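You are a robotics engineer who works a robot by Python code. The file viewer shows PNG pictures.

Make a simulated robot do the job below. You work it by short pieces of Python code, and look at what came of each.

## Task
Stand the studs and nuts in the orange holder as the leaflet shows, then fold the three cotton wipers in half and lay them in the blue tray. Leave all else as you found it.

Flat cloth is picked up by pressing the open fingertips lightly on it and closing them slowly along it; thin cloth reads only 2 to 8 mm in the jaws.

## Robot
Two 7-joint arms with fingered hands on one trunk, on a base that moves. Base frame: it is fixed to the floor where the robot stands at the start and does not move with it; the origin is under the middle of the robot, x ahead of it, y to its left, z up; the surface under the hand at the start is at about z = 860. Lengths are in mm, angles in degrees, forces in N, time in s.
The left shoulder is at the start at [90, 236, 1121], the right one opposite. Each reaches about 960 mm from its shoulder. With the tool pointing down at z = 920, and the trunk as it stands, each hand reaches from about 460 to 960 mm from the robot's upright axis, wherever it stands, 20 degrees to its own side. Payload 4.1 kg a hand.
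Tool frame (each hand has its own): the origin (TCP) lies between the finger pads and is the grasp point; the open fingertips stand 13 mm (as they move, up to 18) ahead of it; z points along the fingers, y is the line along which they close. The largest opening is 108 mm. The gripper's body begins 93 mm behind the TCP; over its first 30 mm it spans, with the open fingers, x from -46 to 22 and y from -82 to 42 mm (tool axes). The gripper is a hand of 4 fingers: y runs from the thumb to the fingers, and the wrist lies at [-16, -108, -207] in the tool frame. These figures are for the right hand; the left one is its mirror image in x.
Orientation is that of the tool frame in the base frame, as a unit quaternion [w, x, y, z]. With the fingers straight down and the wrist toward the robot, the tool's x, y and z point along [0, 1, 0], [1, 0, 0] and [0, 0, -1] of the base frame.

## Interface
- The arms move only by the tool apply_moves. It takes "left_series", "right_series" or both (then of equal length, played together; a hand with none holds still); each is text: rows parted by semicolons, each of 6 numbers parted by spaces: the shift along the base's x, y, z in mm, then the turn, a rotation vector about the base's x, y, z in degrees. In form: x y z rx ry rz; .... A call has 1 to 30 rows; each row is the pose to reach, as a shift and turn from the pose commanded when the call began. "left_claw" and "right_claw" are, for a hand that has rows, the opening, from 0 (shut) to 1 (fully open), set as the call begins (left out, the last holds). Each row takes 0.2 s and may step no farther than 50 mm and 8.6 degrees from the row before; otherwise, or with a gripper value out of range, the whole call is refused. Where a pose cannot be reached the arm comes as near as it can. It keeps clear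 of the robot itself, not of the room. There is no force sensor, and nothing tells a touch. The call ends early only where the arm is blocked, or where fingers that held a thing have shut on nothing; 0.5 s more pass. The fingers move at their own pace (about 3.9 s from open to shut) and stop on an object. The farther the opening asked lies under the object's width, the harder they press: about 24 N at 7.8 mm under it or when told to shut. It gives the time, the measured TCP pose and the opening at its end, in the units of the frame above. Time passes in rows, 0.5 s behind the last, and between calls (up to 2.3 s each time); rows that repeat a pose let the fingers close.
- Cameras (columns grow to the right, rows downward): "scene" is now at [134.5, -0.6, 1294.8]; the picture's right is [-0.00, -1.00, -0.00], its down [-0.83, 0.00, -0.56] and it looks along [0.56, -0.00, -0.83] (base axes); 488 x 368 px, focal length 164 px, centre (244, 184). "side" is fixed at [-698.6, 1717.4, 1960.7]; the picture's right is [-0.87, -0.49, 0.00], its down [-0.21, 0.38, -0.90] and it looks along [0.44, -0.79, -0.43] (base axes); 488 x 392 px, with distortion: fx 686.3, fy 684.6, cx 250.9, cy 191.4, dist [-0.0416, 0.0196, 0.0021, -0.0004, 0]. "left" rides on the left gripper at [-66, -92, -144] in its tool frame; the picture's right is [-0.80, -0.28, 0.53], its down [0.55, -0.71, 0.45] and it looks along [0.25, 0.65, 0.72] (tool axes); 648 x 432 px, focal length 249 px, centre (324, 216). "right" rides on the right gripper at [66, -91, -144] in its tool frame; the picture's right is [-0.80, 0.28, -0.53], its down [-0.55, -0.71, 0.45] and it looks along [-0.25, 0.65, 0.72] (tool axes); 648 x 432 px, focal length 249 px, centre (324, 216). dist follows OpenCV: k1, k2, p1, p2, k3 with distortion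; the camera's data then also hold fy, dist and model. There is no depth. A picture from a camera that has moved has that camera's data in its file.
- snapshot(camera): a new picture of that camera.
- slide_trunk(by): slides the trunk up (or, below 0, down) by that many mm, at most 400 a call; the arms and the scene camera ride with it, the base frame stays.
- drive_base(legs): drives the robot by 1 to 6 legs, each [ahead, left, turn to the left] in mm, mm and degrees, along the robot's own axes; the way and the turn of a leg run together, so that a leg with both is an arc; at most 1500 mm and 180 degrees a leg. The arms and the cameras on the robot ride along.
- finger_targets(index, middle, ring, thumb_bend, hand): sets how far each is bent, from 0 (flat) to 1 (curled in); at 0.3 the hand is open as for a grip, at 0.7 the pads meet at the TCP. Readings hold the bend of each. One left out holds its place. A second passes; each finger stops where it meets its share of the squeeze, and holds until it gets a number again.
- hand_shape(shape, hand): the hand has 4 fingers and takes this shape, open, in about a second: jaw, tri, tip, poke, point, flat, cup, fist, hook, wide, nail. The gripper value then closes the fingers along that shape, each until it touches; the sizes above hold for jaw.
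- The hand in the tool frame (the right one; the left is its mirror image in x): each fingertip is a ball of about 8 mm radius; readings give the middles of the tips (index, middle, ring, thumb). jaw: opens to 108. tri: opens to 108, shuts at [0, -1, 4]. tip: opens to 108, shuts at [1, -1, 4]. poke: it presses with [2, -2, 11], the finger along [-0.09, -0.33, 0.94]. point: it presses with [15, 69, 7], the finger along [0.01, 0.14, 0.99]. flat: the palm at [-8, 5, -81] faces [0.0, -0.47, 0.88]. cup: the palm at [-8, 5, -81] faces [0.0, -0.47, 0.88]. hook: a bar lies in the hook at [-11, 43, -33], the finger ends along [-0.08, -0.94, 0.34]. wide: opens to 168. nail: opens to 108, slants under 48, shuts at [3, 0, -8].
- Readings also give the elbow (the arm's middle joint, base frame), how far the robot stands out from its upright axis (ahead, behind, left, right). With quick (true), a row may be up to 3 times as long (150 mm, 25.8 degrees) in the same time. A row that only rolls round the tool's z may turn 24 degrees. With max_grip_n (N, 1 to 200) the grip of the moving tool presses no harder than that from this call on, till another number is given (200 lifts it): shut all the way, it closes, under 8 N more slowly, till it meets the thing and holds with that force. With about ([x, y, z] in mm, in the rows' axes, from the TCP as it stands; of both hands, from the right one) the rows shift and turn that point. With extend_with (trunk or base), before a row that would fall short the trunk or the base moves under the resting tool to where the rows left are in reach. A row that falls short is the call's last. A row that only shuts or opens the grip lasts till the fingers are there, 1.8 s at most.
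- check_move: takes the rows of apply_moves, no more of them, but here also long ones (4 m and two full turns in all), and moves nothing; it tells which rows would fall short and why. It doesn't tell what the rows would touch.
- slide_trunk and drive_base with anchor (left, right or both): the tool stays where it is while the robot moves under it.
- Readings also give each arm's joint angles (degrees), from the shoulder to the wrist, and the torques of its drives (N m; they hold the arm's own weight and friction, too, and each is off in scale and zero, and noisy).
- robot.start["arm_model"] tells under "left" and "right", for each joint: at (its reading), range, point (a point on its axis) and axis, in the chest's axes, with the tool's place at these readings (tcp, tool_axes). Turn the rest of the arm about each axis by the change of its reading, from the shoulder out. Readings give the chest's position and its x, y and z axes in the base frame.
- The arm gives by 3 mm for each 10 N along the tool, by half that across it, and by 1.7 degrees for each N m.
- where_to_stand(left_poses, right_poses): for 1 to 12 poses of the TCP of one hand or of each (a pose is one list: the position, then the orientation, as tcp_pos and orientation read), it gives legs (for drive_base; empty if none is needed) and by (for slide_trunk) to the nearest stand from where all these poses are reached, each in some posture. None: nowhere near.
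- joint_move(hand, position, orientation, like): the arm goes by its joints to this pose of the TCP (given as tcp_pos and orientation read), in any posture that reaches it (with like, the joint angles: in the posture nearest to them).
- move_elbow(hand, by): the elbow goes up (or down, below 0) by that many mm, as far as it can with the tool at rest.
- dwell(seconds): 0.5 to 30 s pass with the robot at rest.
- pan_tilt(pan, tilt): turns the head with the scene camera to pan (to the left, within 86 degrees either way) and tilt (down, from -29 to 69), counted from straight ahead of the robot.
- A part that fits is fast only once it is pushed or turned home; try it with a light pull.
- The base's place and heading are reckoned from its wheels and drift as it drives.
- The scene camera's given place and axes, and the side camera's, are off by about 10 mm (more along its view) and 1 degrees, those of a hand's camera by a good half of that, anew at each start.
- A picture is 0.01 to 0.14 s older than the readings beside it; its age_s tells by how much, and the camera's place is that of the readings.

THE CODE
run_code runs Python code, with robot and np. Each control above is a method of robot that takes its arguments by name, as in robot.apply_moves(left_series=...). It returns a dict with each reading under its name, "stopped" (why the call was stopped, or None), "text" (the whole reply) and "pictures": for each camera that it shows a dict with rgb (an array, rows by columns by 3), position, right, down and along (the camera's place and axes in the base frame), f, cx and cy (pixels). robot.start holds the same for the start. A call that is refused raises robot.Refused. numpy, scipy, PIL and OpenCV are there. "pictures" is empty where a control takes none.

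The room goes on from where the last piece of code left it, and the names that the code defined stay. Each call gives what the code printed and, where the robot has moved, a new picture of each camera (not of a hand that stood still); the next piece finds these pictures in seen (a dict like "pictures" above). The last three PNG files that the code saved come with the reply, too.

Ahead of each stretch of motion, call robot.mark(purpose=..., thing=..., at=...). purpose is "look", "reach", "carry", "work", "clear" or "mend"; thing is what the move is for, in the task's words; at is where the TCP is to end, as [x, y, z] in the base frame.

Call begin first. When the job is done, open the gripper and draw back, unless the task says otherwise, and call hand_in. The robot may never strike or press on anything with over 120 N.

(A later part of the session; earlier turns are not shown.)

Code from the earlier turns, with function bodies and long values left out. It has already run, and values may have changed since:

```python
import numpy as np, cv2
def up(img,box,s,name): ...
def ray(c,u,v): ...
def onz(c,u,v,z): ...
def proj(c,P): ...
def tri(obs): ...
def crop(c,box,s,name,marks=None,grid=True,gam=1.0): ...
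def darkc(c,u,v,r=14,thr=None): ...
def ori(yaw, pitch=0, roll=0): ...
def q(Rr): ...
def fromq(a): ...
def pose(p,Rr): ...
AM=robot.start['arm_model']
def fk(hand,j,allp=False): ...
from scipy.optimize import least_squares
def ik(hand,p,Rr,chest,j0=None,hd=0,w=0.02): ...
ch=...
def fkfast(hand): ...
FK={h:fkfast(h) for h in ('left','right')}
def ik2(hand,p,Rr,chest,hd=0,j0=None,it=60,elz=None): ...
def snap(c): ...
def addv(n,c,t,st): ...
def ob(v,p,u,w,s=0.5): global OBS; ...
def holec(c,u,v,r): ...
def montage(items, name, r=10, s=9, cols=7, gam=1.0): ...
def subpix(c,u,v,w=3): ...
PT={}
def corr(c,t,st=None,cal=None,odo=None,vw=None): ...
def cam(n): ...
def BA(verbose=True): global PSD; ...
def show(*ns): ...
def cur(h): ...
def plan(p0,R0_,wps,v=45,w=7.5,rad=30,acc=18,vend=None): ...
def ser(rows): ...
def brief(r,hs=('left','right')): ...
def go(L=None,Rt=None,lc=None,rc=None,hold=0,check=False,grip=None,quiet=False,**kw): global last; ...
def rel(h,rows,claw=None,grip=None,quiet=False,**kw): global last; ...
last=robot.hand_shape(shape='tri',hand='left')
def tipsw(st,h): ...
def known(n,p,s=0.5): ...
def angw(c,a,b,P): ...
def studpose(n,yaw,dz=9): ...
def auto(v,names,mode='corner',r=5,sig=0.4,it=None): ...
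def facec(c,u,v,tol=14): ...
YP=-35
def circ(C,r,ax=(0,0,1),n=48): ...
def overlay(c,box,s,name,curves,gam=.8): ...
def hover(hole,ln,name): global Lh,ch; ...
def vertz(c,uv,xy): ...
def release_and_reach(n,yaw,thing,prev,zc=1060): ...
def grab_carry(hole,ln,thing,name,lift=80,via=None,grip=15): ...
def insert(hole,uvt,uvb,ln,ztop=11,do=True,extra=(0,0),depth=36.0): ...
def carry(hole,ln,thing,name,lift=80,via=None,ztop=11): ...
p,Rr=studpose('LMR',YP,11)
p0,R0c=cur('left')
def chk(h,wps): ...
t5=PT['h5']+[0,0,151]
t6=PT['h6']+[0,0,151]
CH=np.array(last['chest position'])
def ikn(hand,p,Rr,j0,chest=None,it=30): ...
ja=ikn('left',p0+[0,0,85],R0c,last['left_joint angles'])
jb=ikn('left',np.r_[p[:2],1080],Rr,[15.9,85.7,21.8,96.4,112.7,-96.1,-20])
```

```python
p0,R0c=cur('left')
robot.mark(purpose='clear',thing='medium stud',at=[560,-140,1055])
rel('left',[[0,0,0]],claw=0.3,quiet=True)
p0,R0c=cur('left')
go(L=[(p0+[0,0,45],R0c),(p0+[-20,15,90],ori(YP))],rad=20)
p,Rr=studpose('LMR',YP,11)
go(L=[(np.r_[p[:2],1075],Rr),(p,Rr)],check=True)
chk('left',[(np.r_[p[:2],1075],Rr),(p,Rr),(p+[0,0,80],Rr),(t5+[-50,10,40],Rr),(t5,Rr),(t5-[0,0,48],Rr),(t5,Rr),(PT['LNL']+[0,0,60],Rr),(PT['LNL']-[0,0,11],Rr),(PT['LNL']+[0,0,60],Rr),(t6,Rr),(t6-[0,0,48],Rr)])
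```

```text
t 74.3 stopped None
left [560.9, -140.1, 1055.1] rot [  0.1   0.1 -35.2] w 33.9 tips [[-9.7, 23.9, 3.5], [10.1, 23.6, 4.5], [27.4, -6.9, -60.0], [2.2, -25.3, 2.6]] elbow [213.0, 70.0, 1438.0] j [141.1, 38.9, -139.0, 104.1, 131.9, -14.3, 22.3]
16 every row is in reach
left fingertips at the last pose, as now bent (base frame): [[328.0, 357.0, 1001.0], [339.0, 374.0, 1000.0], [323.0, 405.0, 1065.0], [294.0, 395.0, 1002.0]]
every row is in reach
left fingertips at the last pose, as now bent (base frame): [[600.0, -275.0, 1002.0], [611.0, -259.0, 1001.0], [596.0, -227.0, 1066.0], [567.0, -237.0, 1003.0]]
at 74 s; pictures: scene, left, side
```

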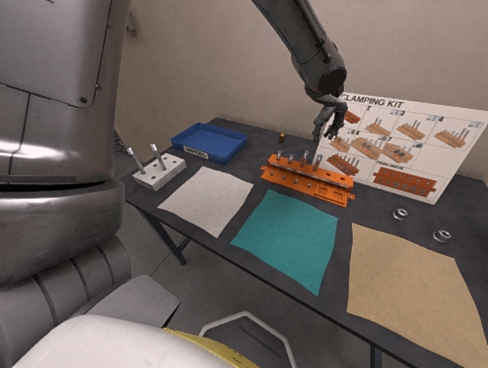

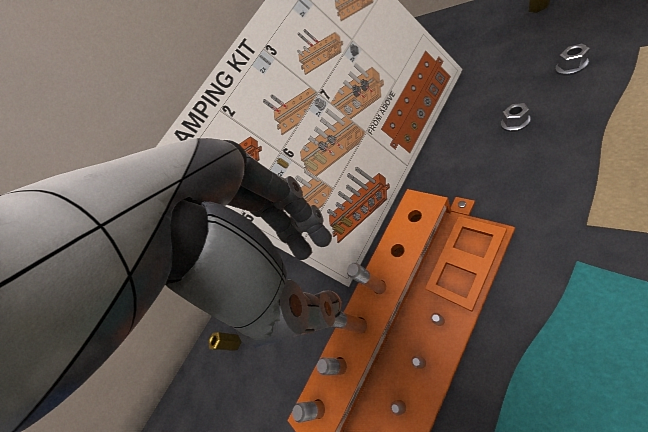

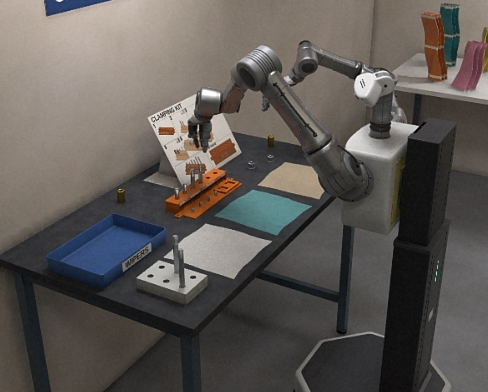

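```python
def reach(n,yaw,thing,zc=1075,pre=None):
    p,Rr=studpose(n,yaw,11);a=p.copy();a[2]=zc
    robot.mark(purpose='reach',thing=thing,at=p.round(0).tolist())
    go(L=(pre or [])+[(a,Rr),(p,Rr)],vend=5,rad=35)
    Lx=snap('left');c=corr(Lx,'left');pc,Rc=cur('left')
    overlay(c,(270,220,380,320),10,'a.png',[circ(PT[n],6),circ(pc+Rc.apply([0.3,1.5,-(PT[n][2]-pc[2])]),6)])
    print('stud in tool',Rc.inv().apply(PT[n]-pc))
reach('LMR',YP,'long stud')
```

```text
t 79.0 stopped None
left [313.8, 379.0, 1005.7] rot [ -0.1   0.2 -34.9] w 33.9 tips [[-9.7, 23.9, 3.5], [10.1, 23.6, 4.5], [27.4, -6.9, -60.0], [2.2, -25.3, 2.6]] elbow [-105.0, 409.0, 1165.0] j [132.9, 128.7, -122.4, 113.1, 113.9, -68.1, -28.1]
stud in tool [ -0.1    1.79 -10.52]
at 79 s; pictures: scene, left, side, a.png
```

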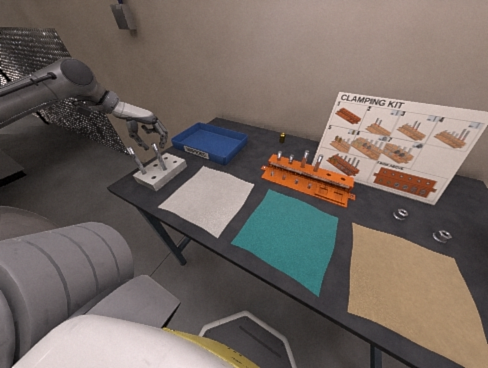

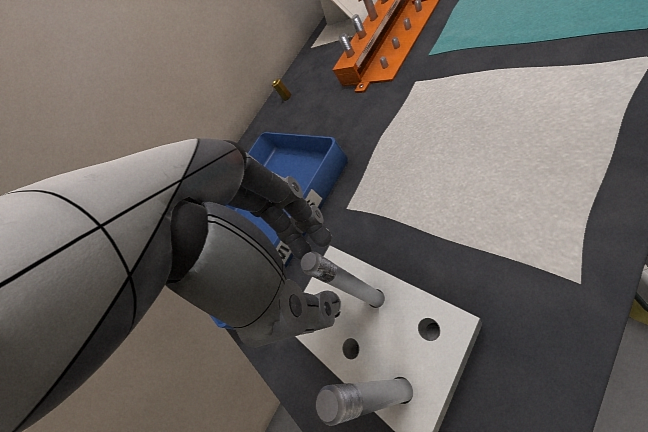

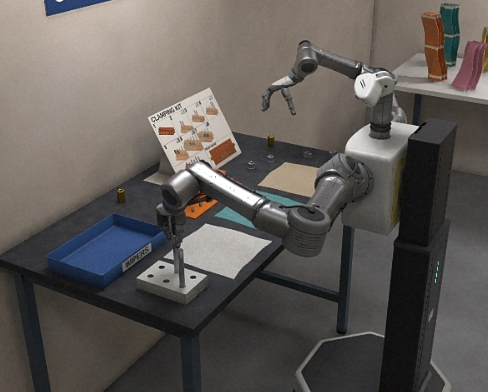

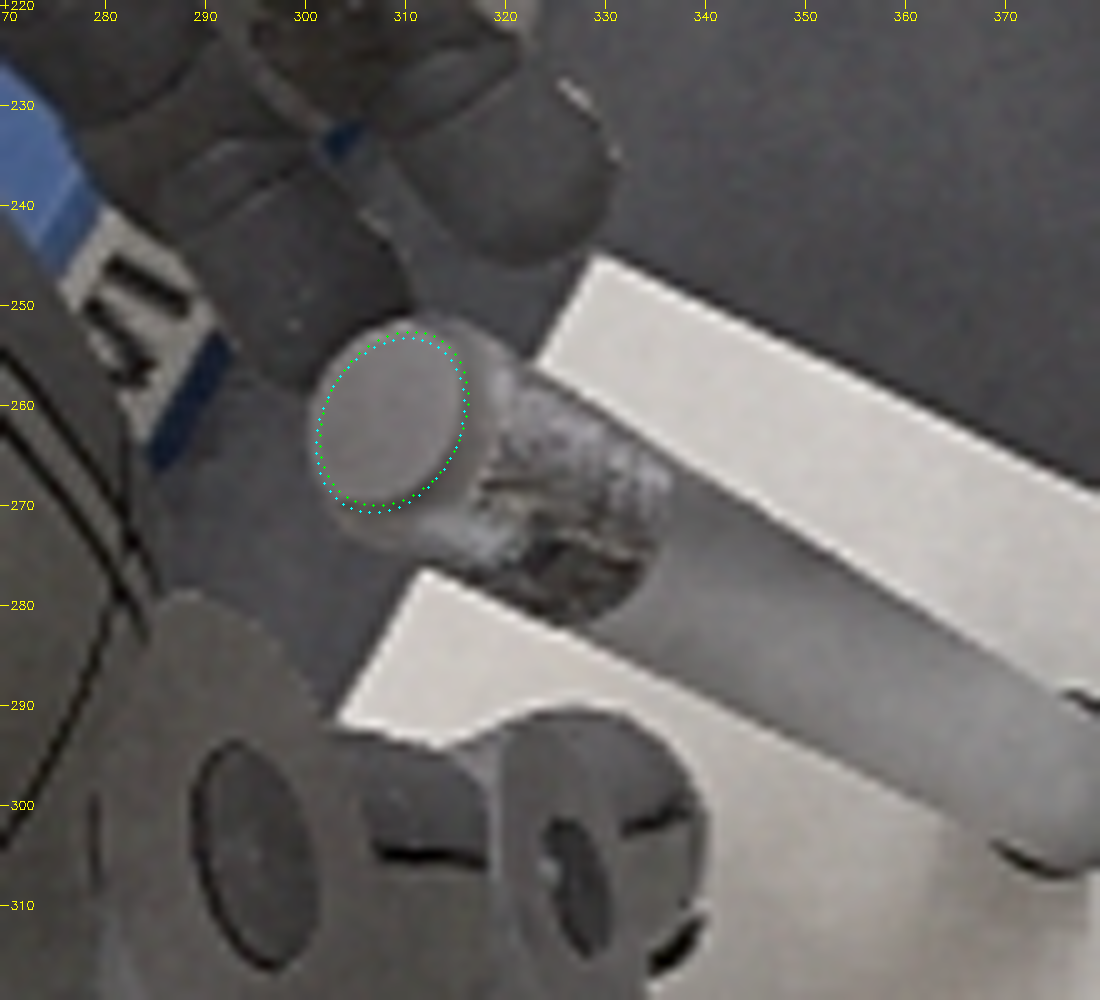

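```python
rel('left',[[0,0,0]],claw=0.03,grip=15)
if 4<last['left_grip_width']<14:
    carry('h5',149.5,'long stud','Lh5',lift=80)
    Rx=snap('right');crop(Rx,(0,0,160,140),7,'c.png',gam=.8)
```

```text
t 80.9 stopped None
left [313.9, 378.9, 1005.3] rot [ -0.1   0.1 -34.9] w 8.0 tips [[-9.7, 7.9, 3.2], [10.1, 8.5, 3.2], [27.0, -6.2, -65.1], [-0.4, -14.3, 2.1]] elbow [-105.0, 409.0, 1165.0] j [132.9, 128.8, -122.5, 113.1, 113.9, -68.1, -28.1]
t 86.0 stopped None
left [583.8, -202.5, 1053.4] rot [ -0.1   0.2 -35. ] w 7.6 tips [[-9.2, 9.2, 4.4], [9.8, 8.1, 4.6], [26.6, -5.2, -72.1], [-0.4, -14.3, 2.1]] elbow [279.0, 123.1, 1353.0] j [121.5, 44.2, -110.5, 99.1, 96.1, -35.7, 46.8]
view [ 0.37  0.32  0.13  0.03 -0.04  0.01] 15.90520515826891
model top [ 586.06 -202.83 1064.39] [[307.9  261.32]] bot [ 586.06 -202.83  916.89] 384.82088536748597 303.40161502111795 hole [ 585.85 -203.54  903.23]
at 86 s; pictures: scene, left, side, a.png, b.png, c.png
```

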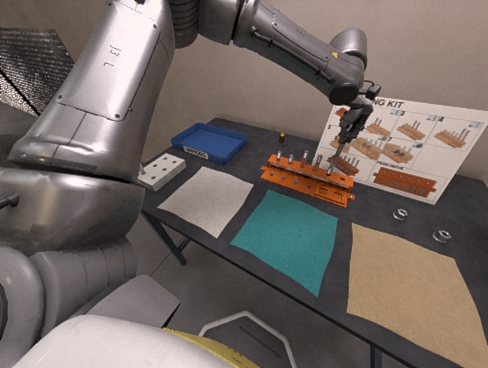

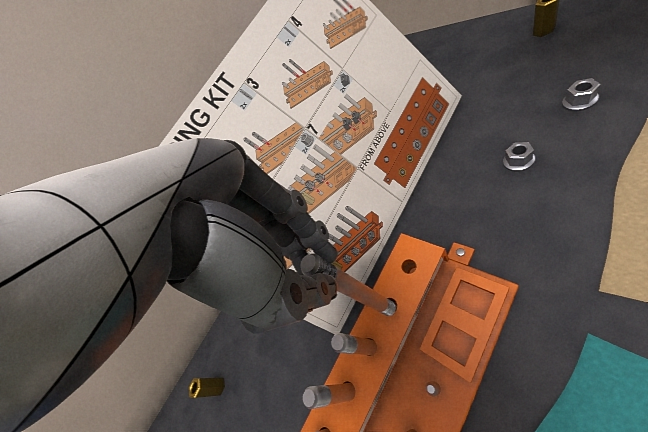

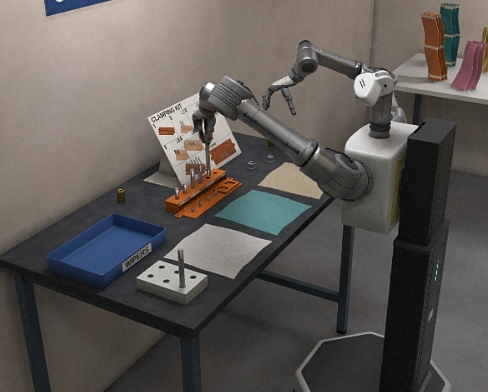

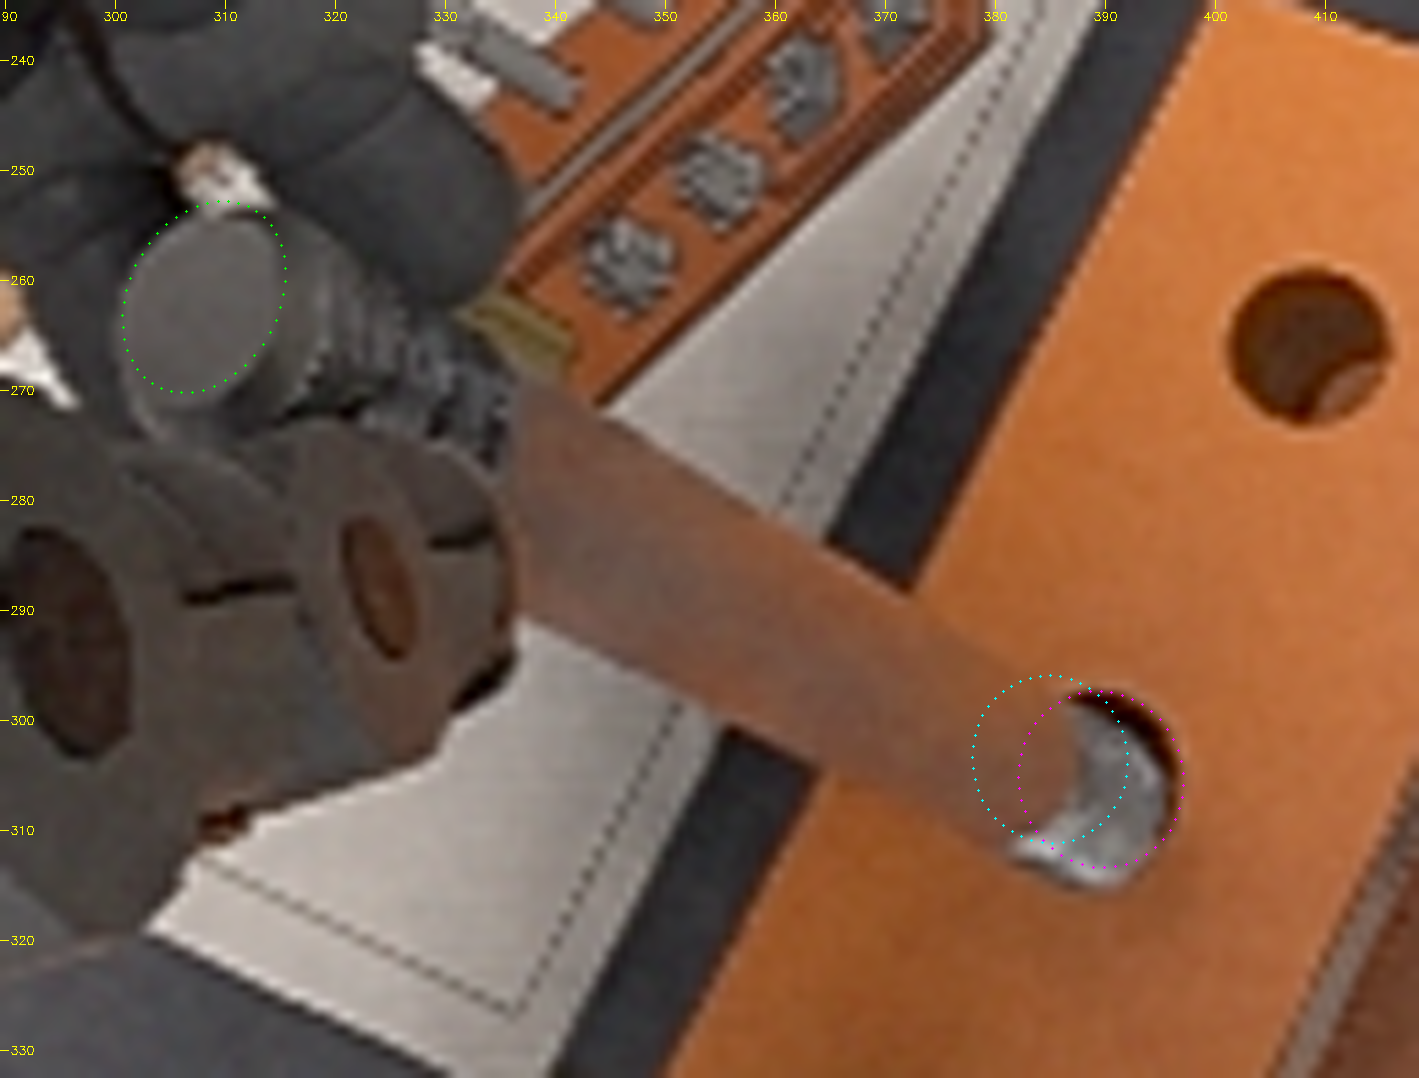

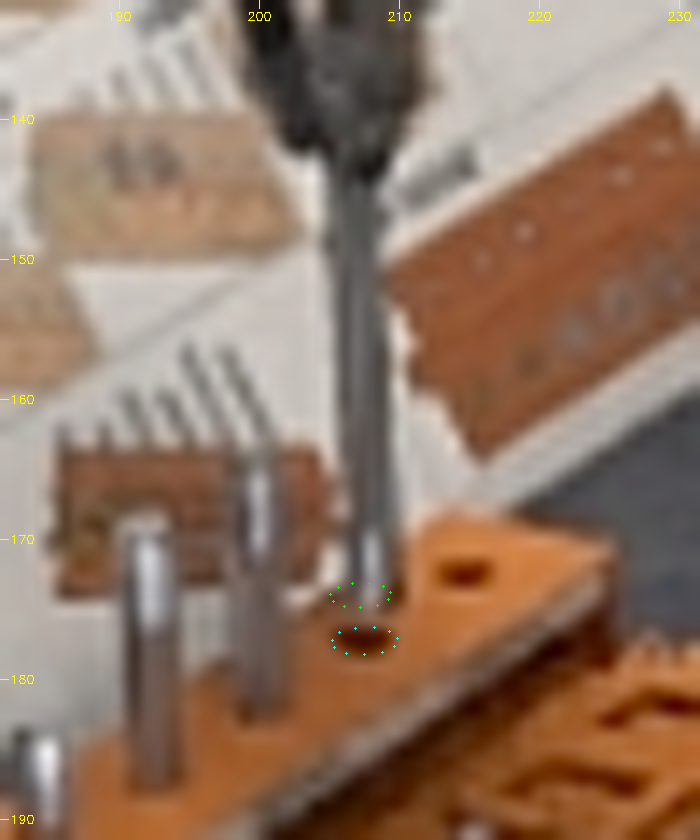

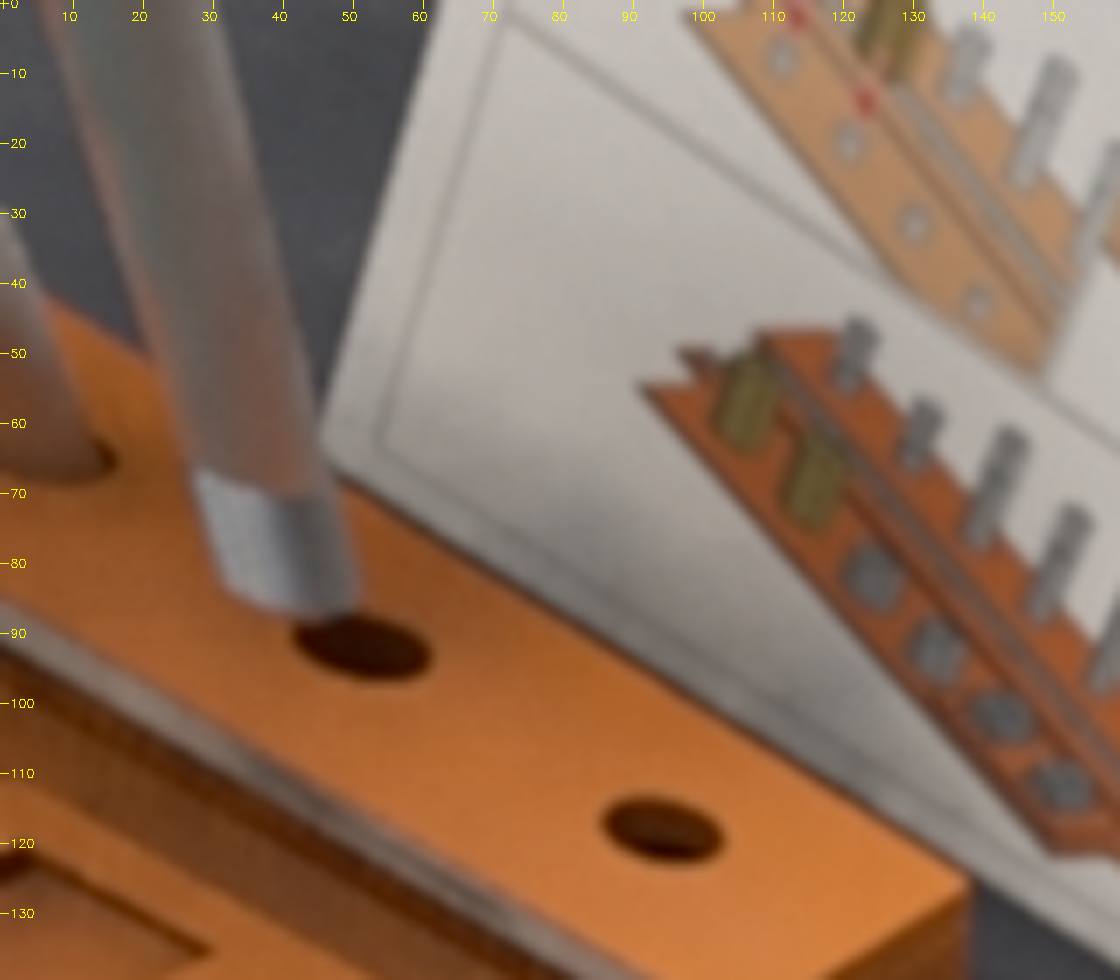

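```python
def refine(c,t,obs,st=None,sp=.5,sr=.07):
    def f(x):
        cc=corr(c,t,st=st,vw=x);e=(proj(cc,[PT[a[0]] for a in obs])-[a[1:3] for a in obs])/.3
        return np.r_[e.ravel(),x/([sp]*3+[sr]*3)]
    s=least_squares(f,np.zeros(6),loss='soft_l1');return corr(c,t,st=st,vw=s.x)
cr=refine(Rx,'right',[('h5',52,92.2),('h6',*holec(Rx,95,118,12)),('cRB',*subpix(Rx,138,126))])
print(proj(cr,[PT['h5'],PT['h6']]))
b,e=tri([(ch,388.5,307.0),(cr,41.2,83.3)]);print(b,e)
insert('h5',(308,262.3),(388.5,307.0),149.5,do=False)
overlay(cr,(10,50,90,110),12,'a.png',[circ(b,8),circ(PT['h5'],8.7)])
```

```text
[[ 51.78  92.02]
 [ 94.59 118.2 ]]
[ 580.05 -201.36  916.97] [array([0.4, 0.5]), array([ 0.6, -0.2])]
top [ 585.55 -202.31 1064.4 ] bot [ 580.72 -201.54  916.9 ] shift [ 0.66 -1.28] turn [-0.3  -1.88  0.  ] gap 11.639078420594046
at 86 s; pictures: a.png
```

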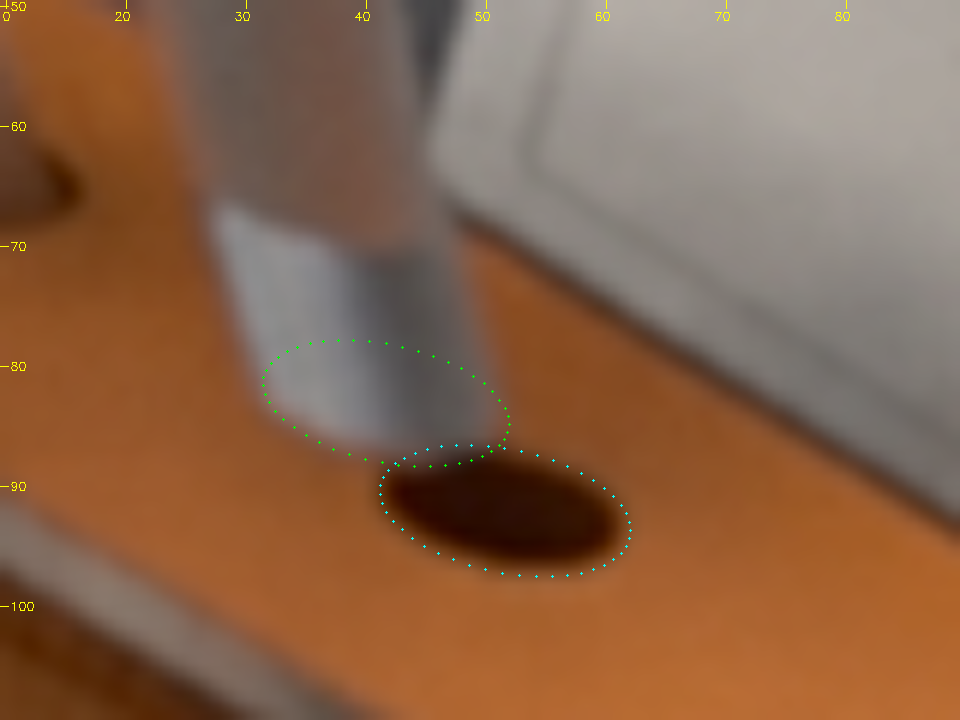

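```python
insert('h5',(308,262.3),(388.5,307.0),149.5,extra=(0.5,-0.2))
```

```text
top [ 585.55 -202.31 1064.4 ] bot [ 580.72 -201.54  916.9 ] shift [ 1.16 -1.48] turn [-0.3  -1.88  0.  ] gap 11.639078420594046
t 88.7 stopped None
left [585.5, -203.4, 1006.2] rot [  0.5  -1.8 -35. ] w 7.1 tips [[-9.5, 8.1, 3.5], [9.1, 7.3, 4.0], [26.6, -5.2, -72.1], [0.0, -14.1, 2.9]] elbow [288.0, 120.0, 1338.0] j [119.6, 43.0, -116.0, 102.5, 81.9, -29.4, 59.0]
[35.36, 5.69, 5.52, -4.34, -1.48, 0.67, 0.04]
at 89 s; pictures: scene, left, side, a.png
```

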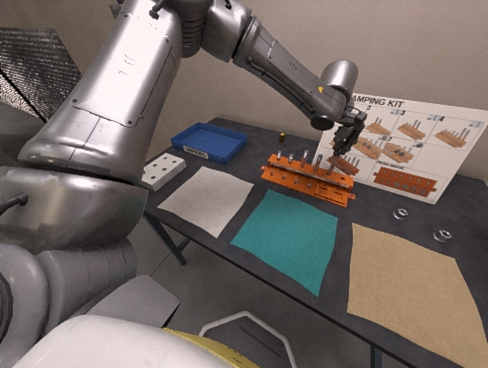

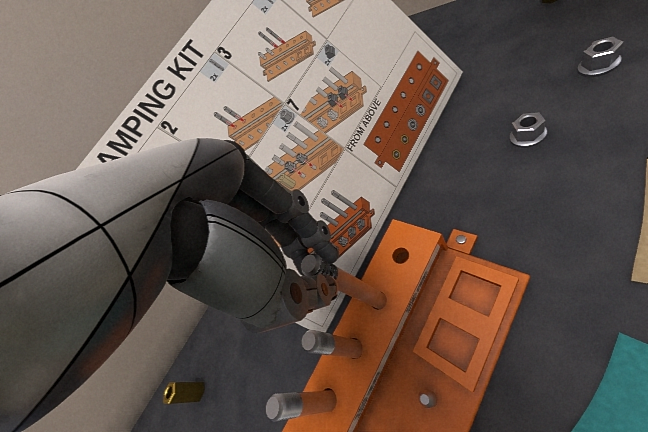

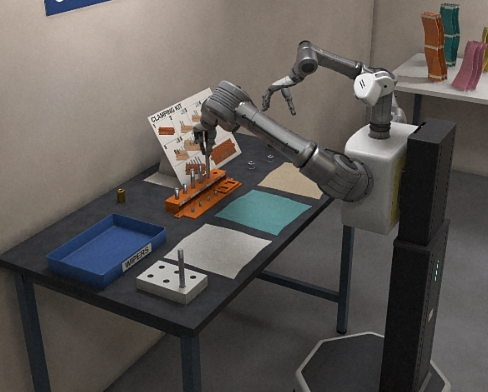

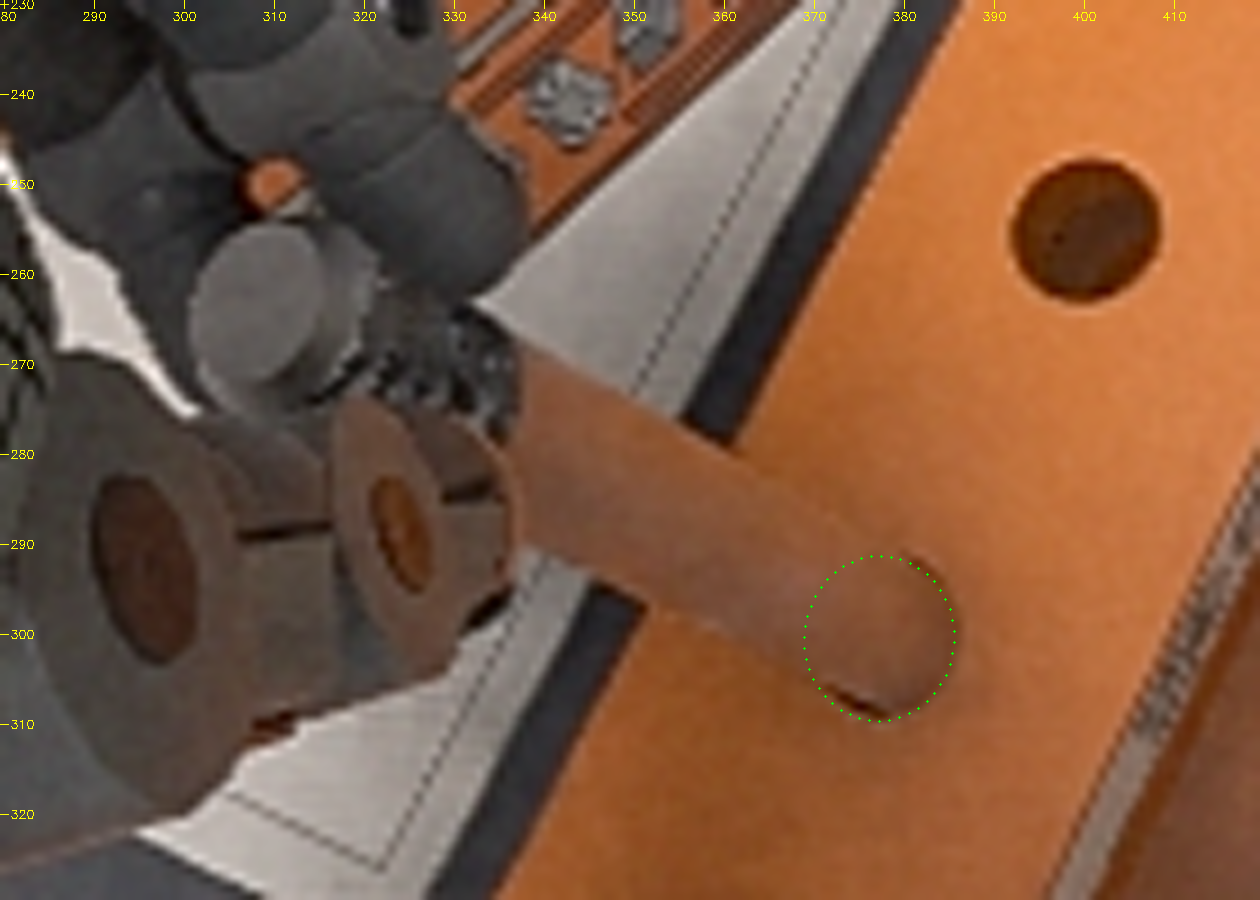

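```python
p,Rr=studpose('LNL',YP,11);p0,R0c=cur('left')
go(L=[(p0+[0,0,60],R0c),(np.r_[p[:2],1075],Rr),(p,Rr)],check=True)
release_and_reach('LNL',YP,'long stud','long stud',zc=1075)
```

```text
20 every row is in reach
left fingertips at the last pose, as now bent (base frame): [[257.0, 418.0, 1001.0], [268.0, 434.0, 1001.0], [267.0, 456.0, 1076.0], [245.0, 439.0, 1002.0]]
t 95.6 stopped None
left [256.4, 430.9, 1005.6] rot [ -0.1  -0.4 -35. ] w 32.5 tips [[-9.2, 23.5, 5.6], [8.6, 23.9, 4.2], [26.3, -8.1, -59.4], [1.8, -24.0, 3.1]] elbow [-141.0, 400.0, 1122.1] j [134.8, 137.2, -117.6, 108.8, 114.0, -79.5, -35.7]
stud in tool [  0.87   1.63 -10.58]
at 96 s; pictures: scene, left, side, a.png
```

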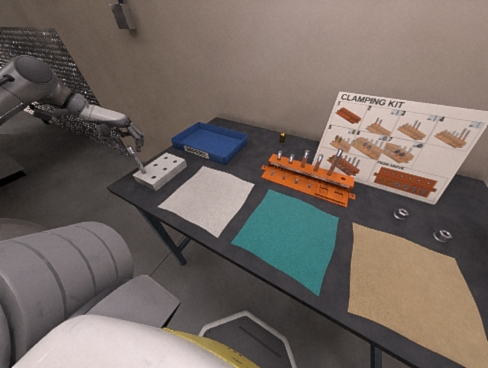

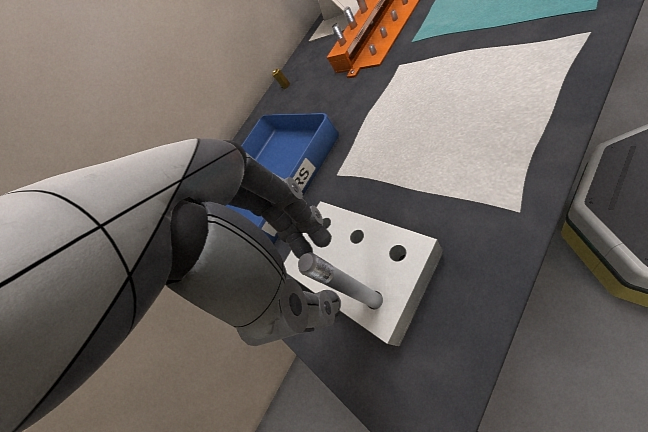

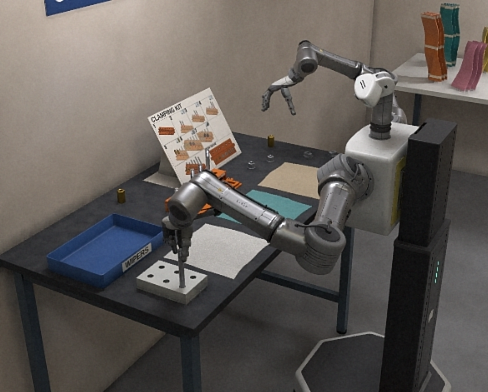

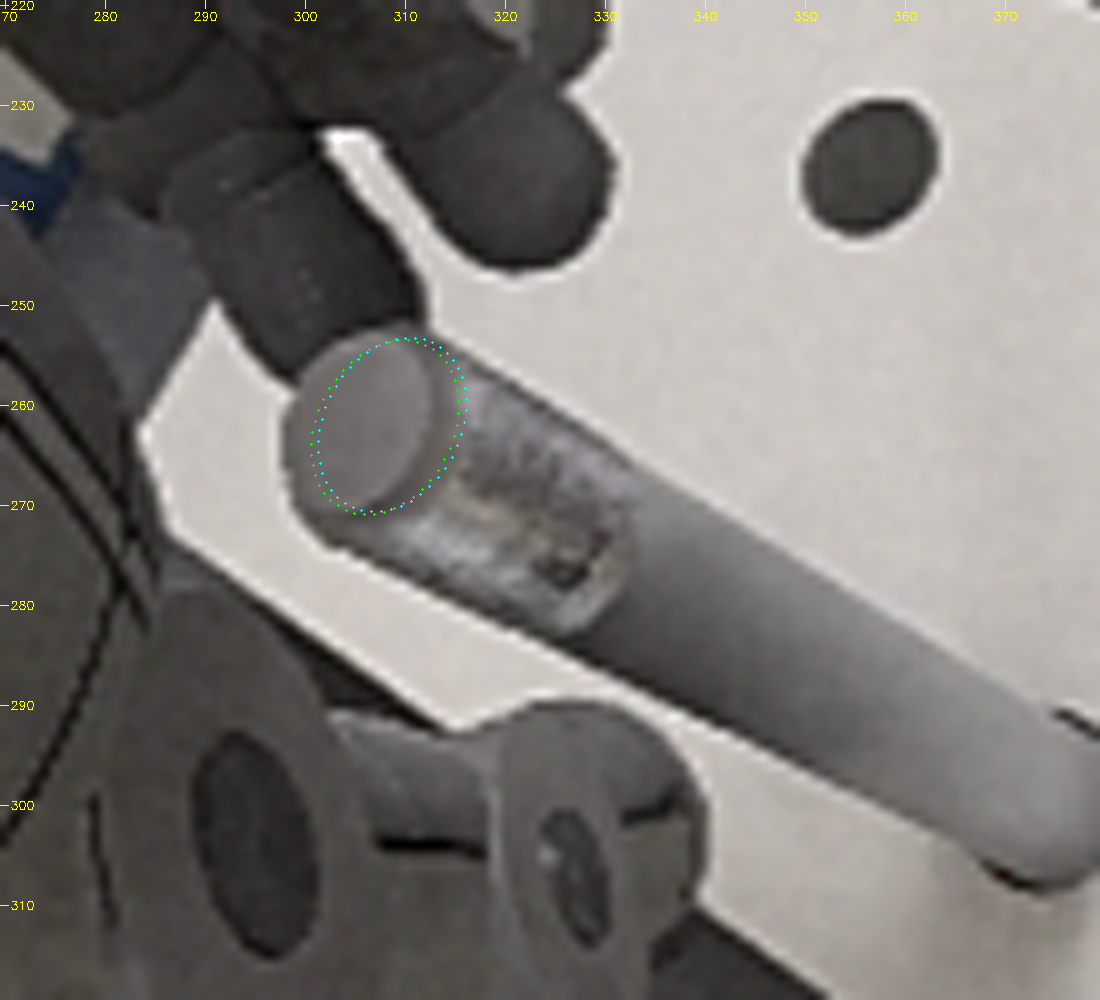

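```python
rel('left',[[1.4,0.8,0]]*6,claw=0.03,grip=15)
if 4<last['left_grip_width']<12:
    carry('h6',149.5,'long stud','Lh6',lift=80)
    Rx=snap('right');crop(Rx,(30,40,160,150),9,'c.png',gam=.8)
```

```text
t 97.3 stopped None
left [258.4, 432.2, 1004.8] rot [ -0.2  -0.4 -35. ] w 7.1 tips [[-10.6, 8.9, 4.0], [9.7, 9.0, 3.1], [26.7, -7.4, -63.5], [-0.1, -13.6, 2.5]] elbow [-139.0, 401.0, 1124.0] j [134.9, 136.9, -117.9, 108.3, 114.1, -79.2, -35.9]
t 102.9 stopped None
left [584.6, -252.7, 1054.3] rot [  0.1   0.1 -35.1] w 6.4 tips [[-9.1, 8.4, 4.8], [9.9, 10.2, 4.2], [27.6, -4.0, -71.3], [0.1, -13.5, 2.8]] elbow [291.0, 85.0, 1345.0] j [120.9, 38.4, -107.5, 94.8, 95.5, -38.1, 49.5]
view [ 0.39  0.2   0.21  0.03 -0.04  0.  ] 14.742594766698568
model top [ 586.82 -253.05 1065.3 ] [[307.86 261.47]] bot [ 586.82 -253.05  917.8 ] 385.11222394532894 303.45647902491993 hole [ 586.25 -253.7   903.22]
at 103 s; pictures: scene, left, side, a.png, b.png, c.png
```

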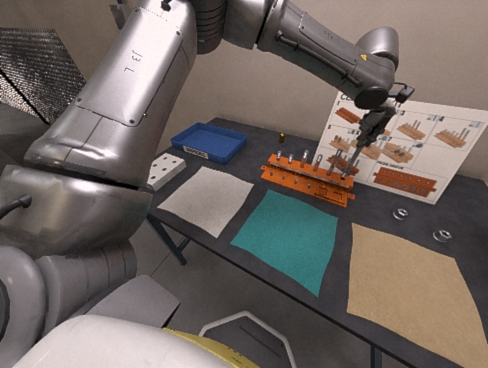

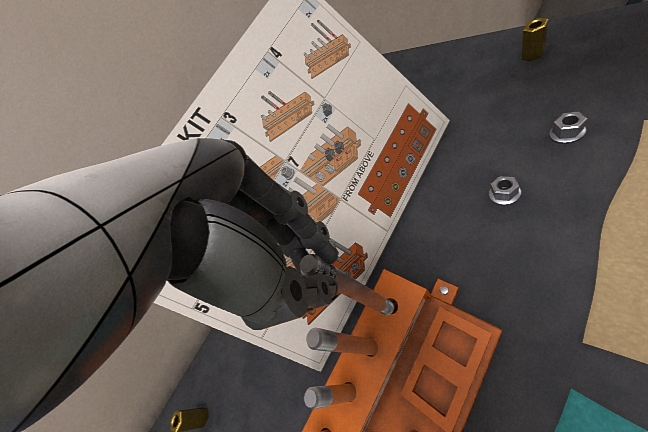

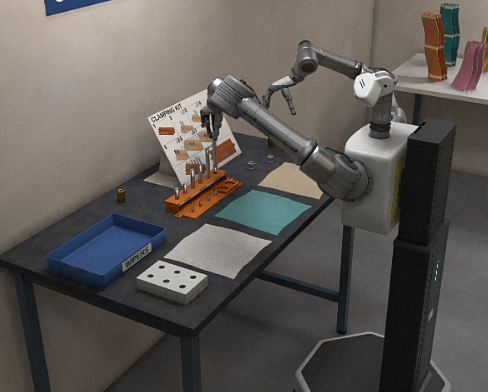

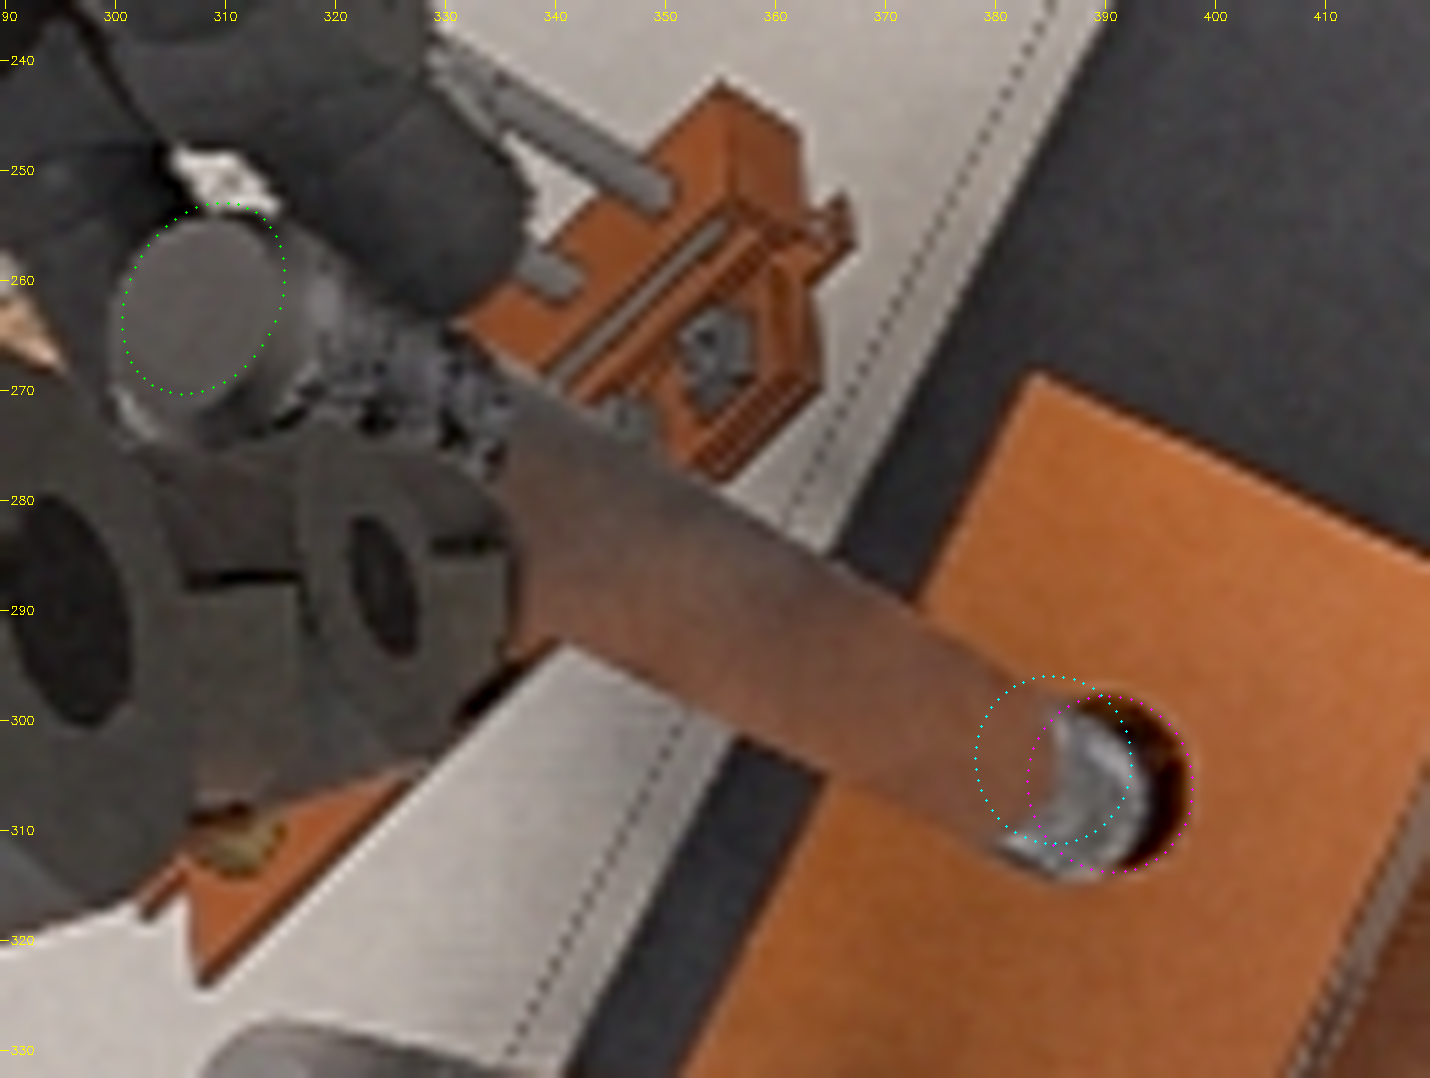

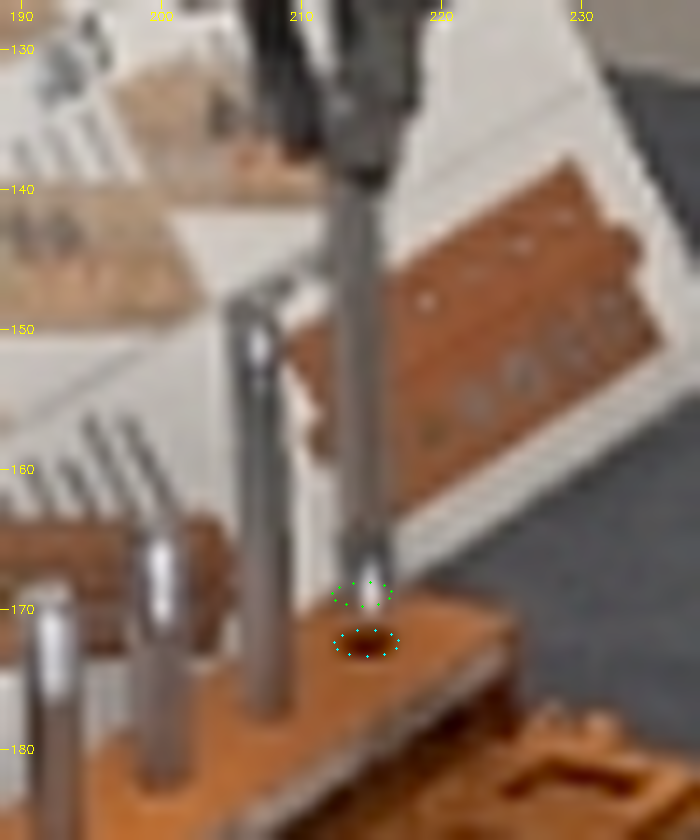

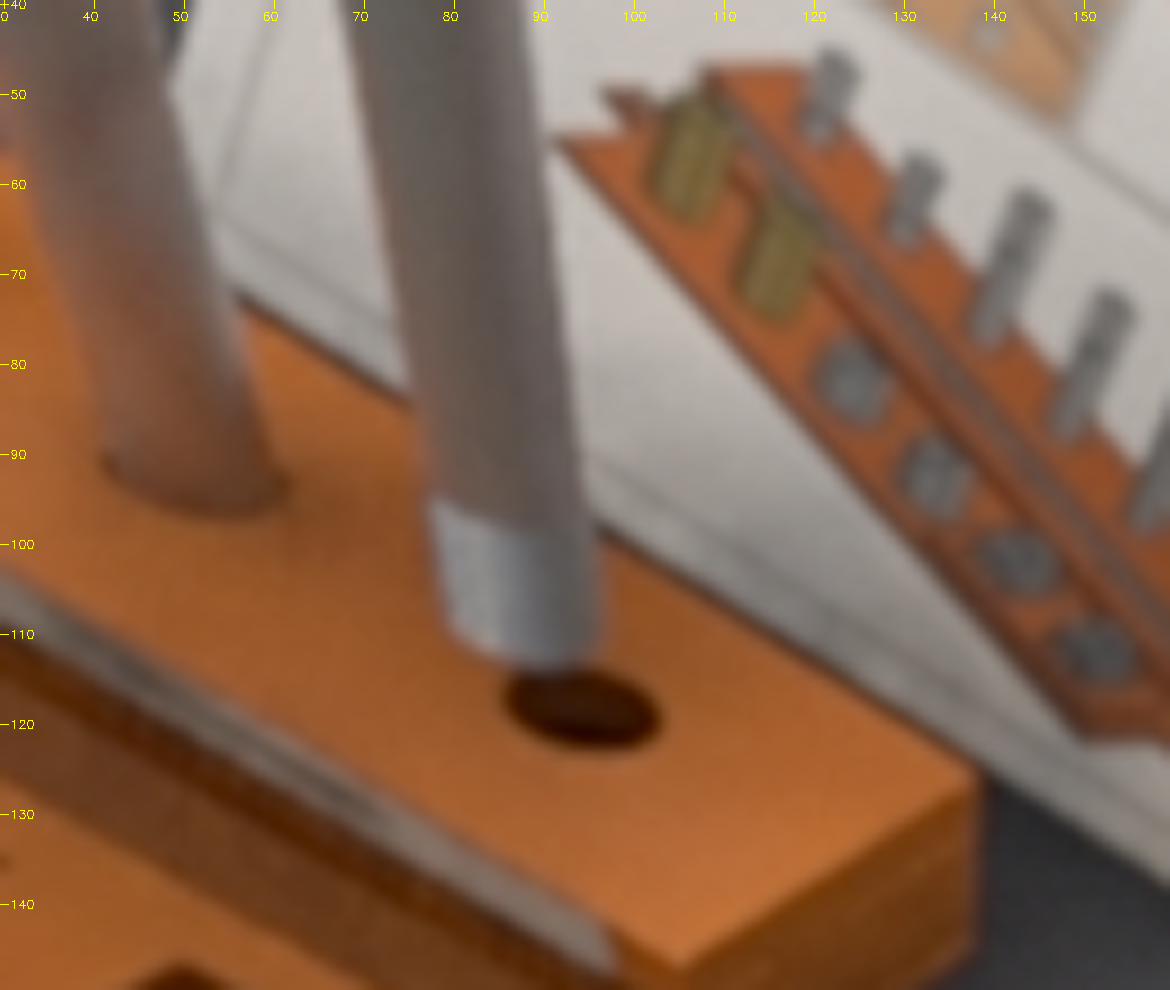

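```python
cr=refine(Rx,'right',[('h6',94.2,118.2),('cRB',*subpix(Rx,138,126))])
b,e=tri([(ch,386.8,306.9),(cr,87.9,109.0)]);print(b,e)
b0=onz(ch,386.8,306.9,cur('left')[0][2]+11.3-147.5)
ex=np.clip((b0-b)[:2]*.5,-.7,.7)
insert('h6',(307.2,262.3),(386.8,306.9),149.5,ztop=11.3,extra=ex)
```

```text
[ 583.44 -250.72  917.4 ] [array([0.1, 0.2]), array([ 0.2, -0.1])]
top [ 586.7  -252.37 1065.6 ] bot [ 583.37 -250.81  918.1 ] shift [-0.23 -1.49] turn [-0.61 -1.29  0.  ] gap 12.870037665448876
t 105.6 stopped None
left [585.0, -254.8, 1012.4] rot [ -0.2  -1.3 -35.1] w 5.7 tips [[-8.1, 1.6, 2.8], [9.7, 14.2, 4.6], [27.6, -4.0, -71.3], [-1.5, -9.9, 1.5]] elbow [301.0, 84.0, 1331.0] j [118.8, 37.3, -111.9, 97.6, 85.2, -32.4, 58.6]
[25.78, 3.9, 2.25, -0.69, -0.13, 0.16, -0.09]
at 106 s; pictures: scene, left, side, a.png
```

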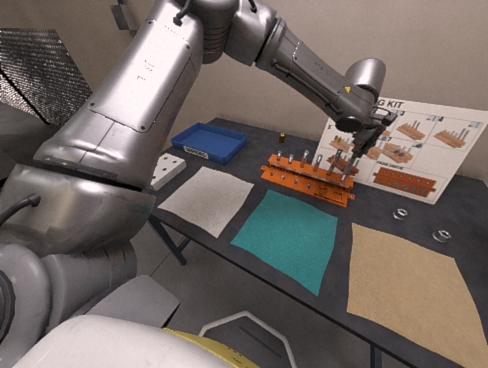

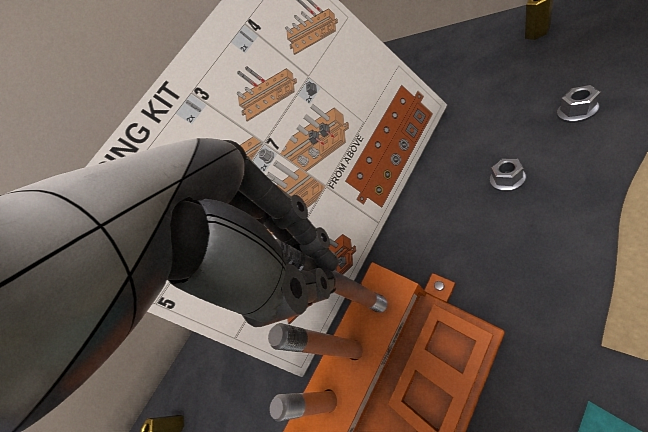

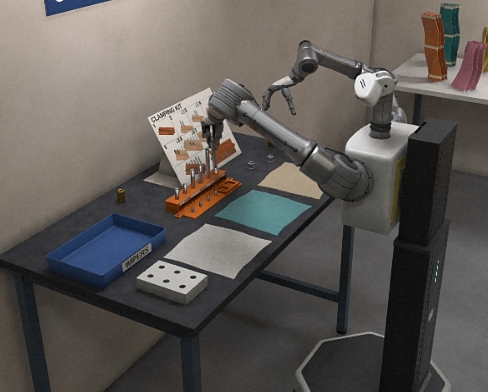

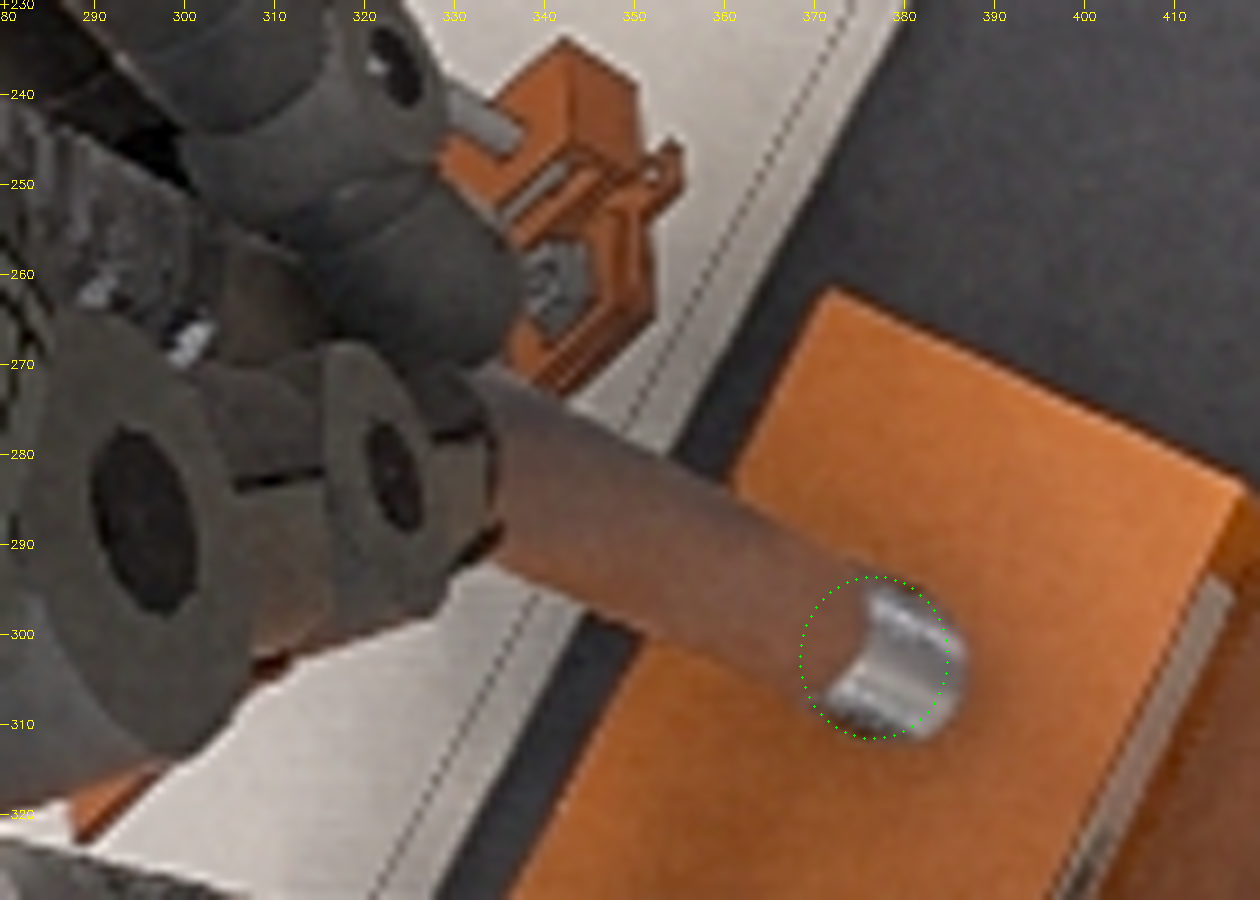

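```python
Rx=snap('right');Lx=snap('left');Dx=snap('side')
cl=refine(Lx,'left',[('cRB',*subpix(Lx,372,261.3)),('cRF',*subpix(Lx,418,283.5)),('lfBR',*subpix(Lx,448,104)),('bRF',*subpix(Lx,504,331))],sp=2,sr=.2)
cr=refine(Rx,'right',[('cRB',*subpix(Rx,138,126)),('bRF',*subpix(Rx,58,199.3))])
overlay(cl,(340,255,430,330),12,'a.png',[circ(PT['h6'],8.7),[PT['cRB'],PT['cRF']]])
overlay(cr,(30,0,150,140),9,'b.png',[circ(PT['h6'],8.7),[PT['cRB'],PT['cRF']]])
crop(Dx,(185,110,245,190),13,'c.png')
```

```text
at 106 s; pictures: a.png, b.png, c.png
```

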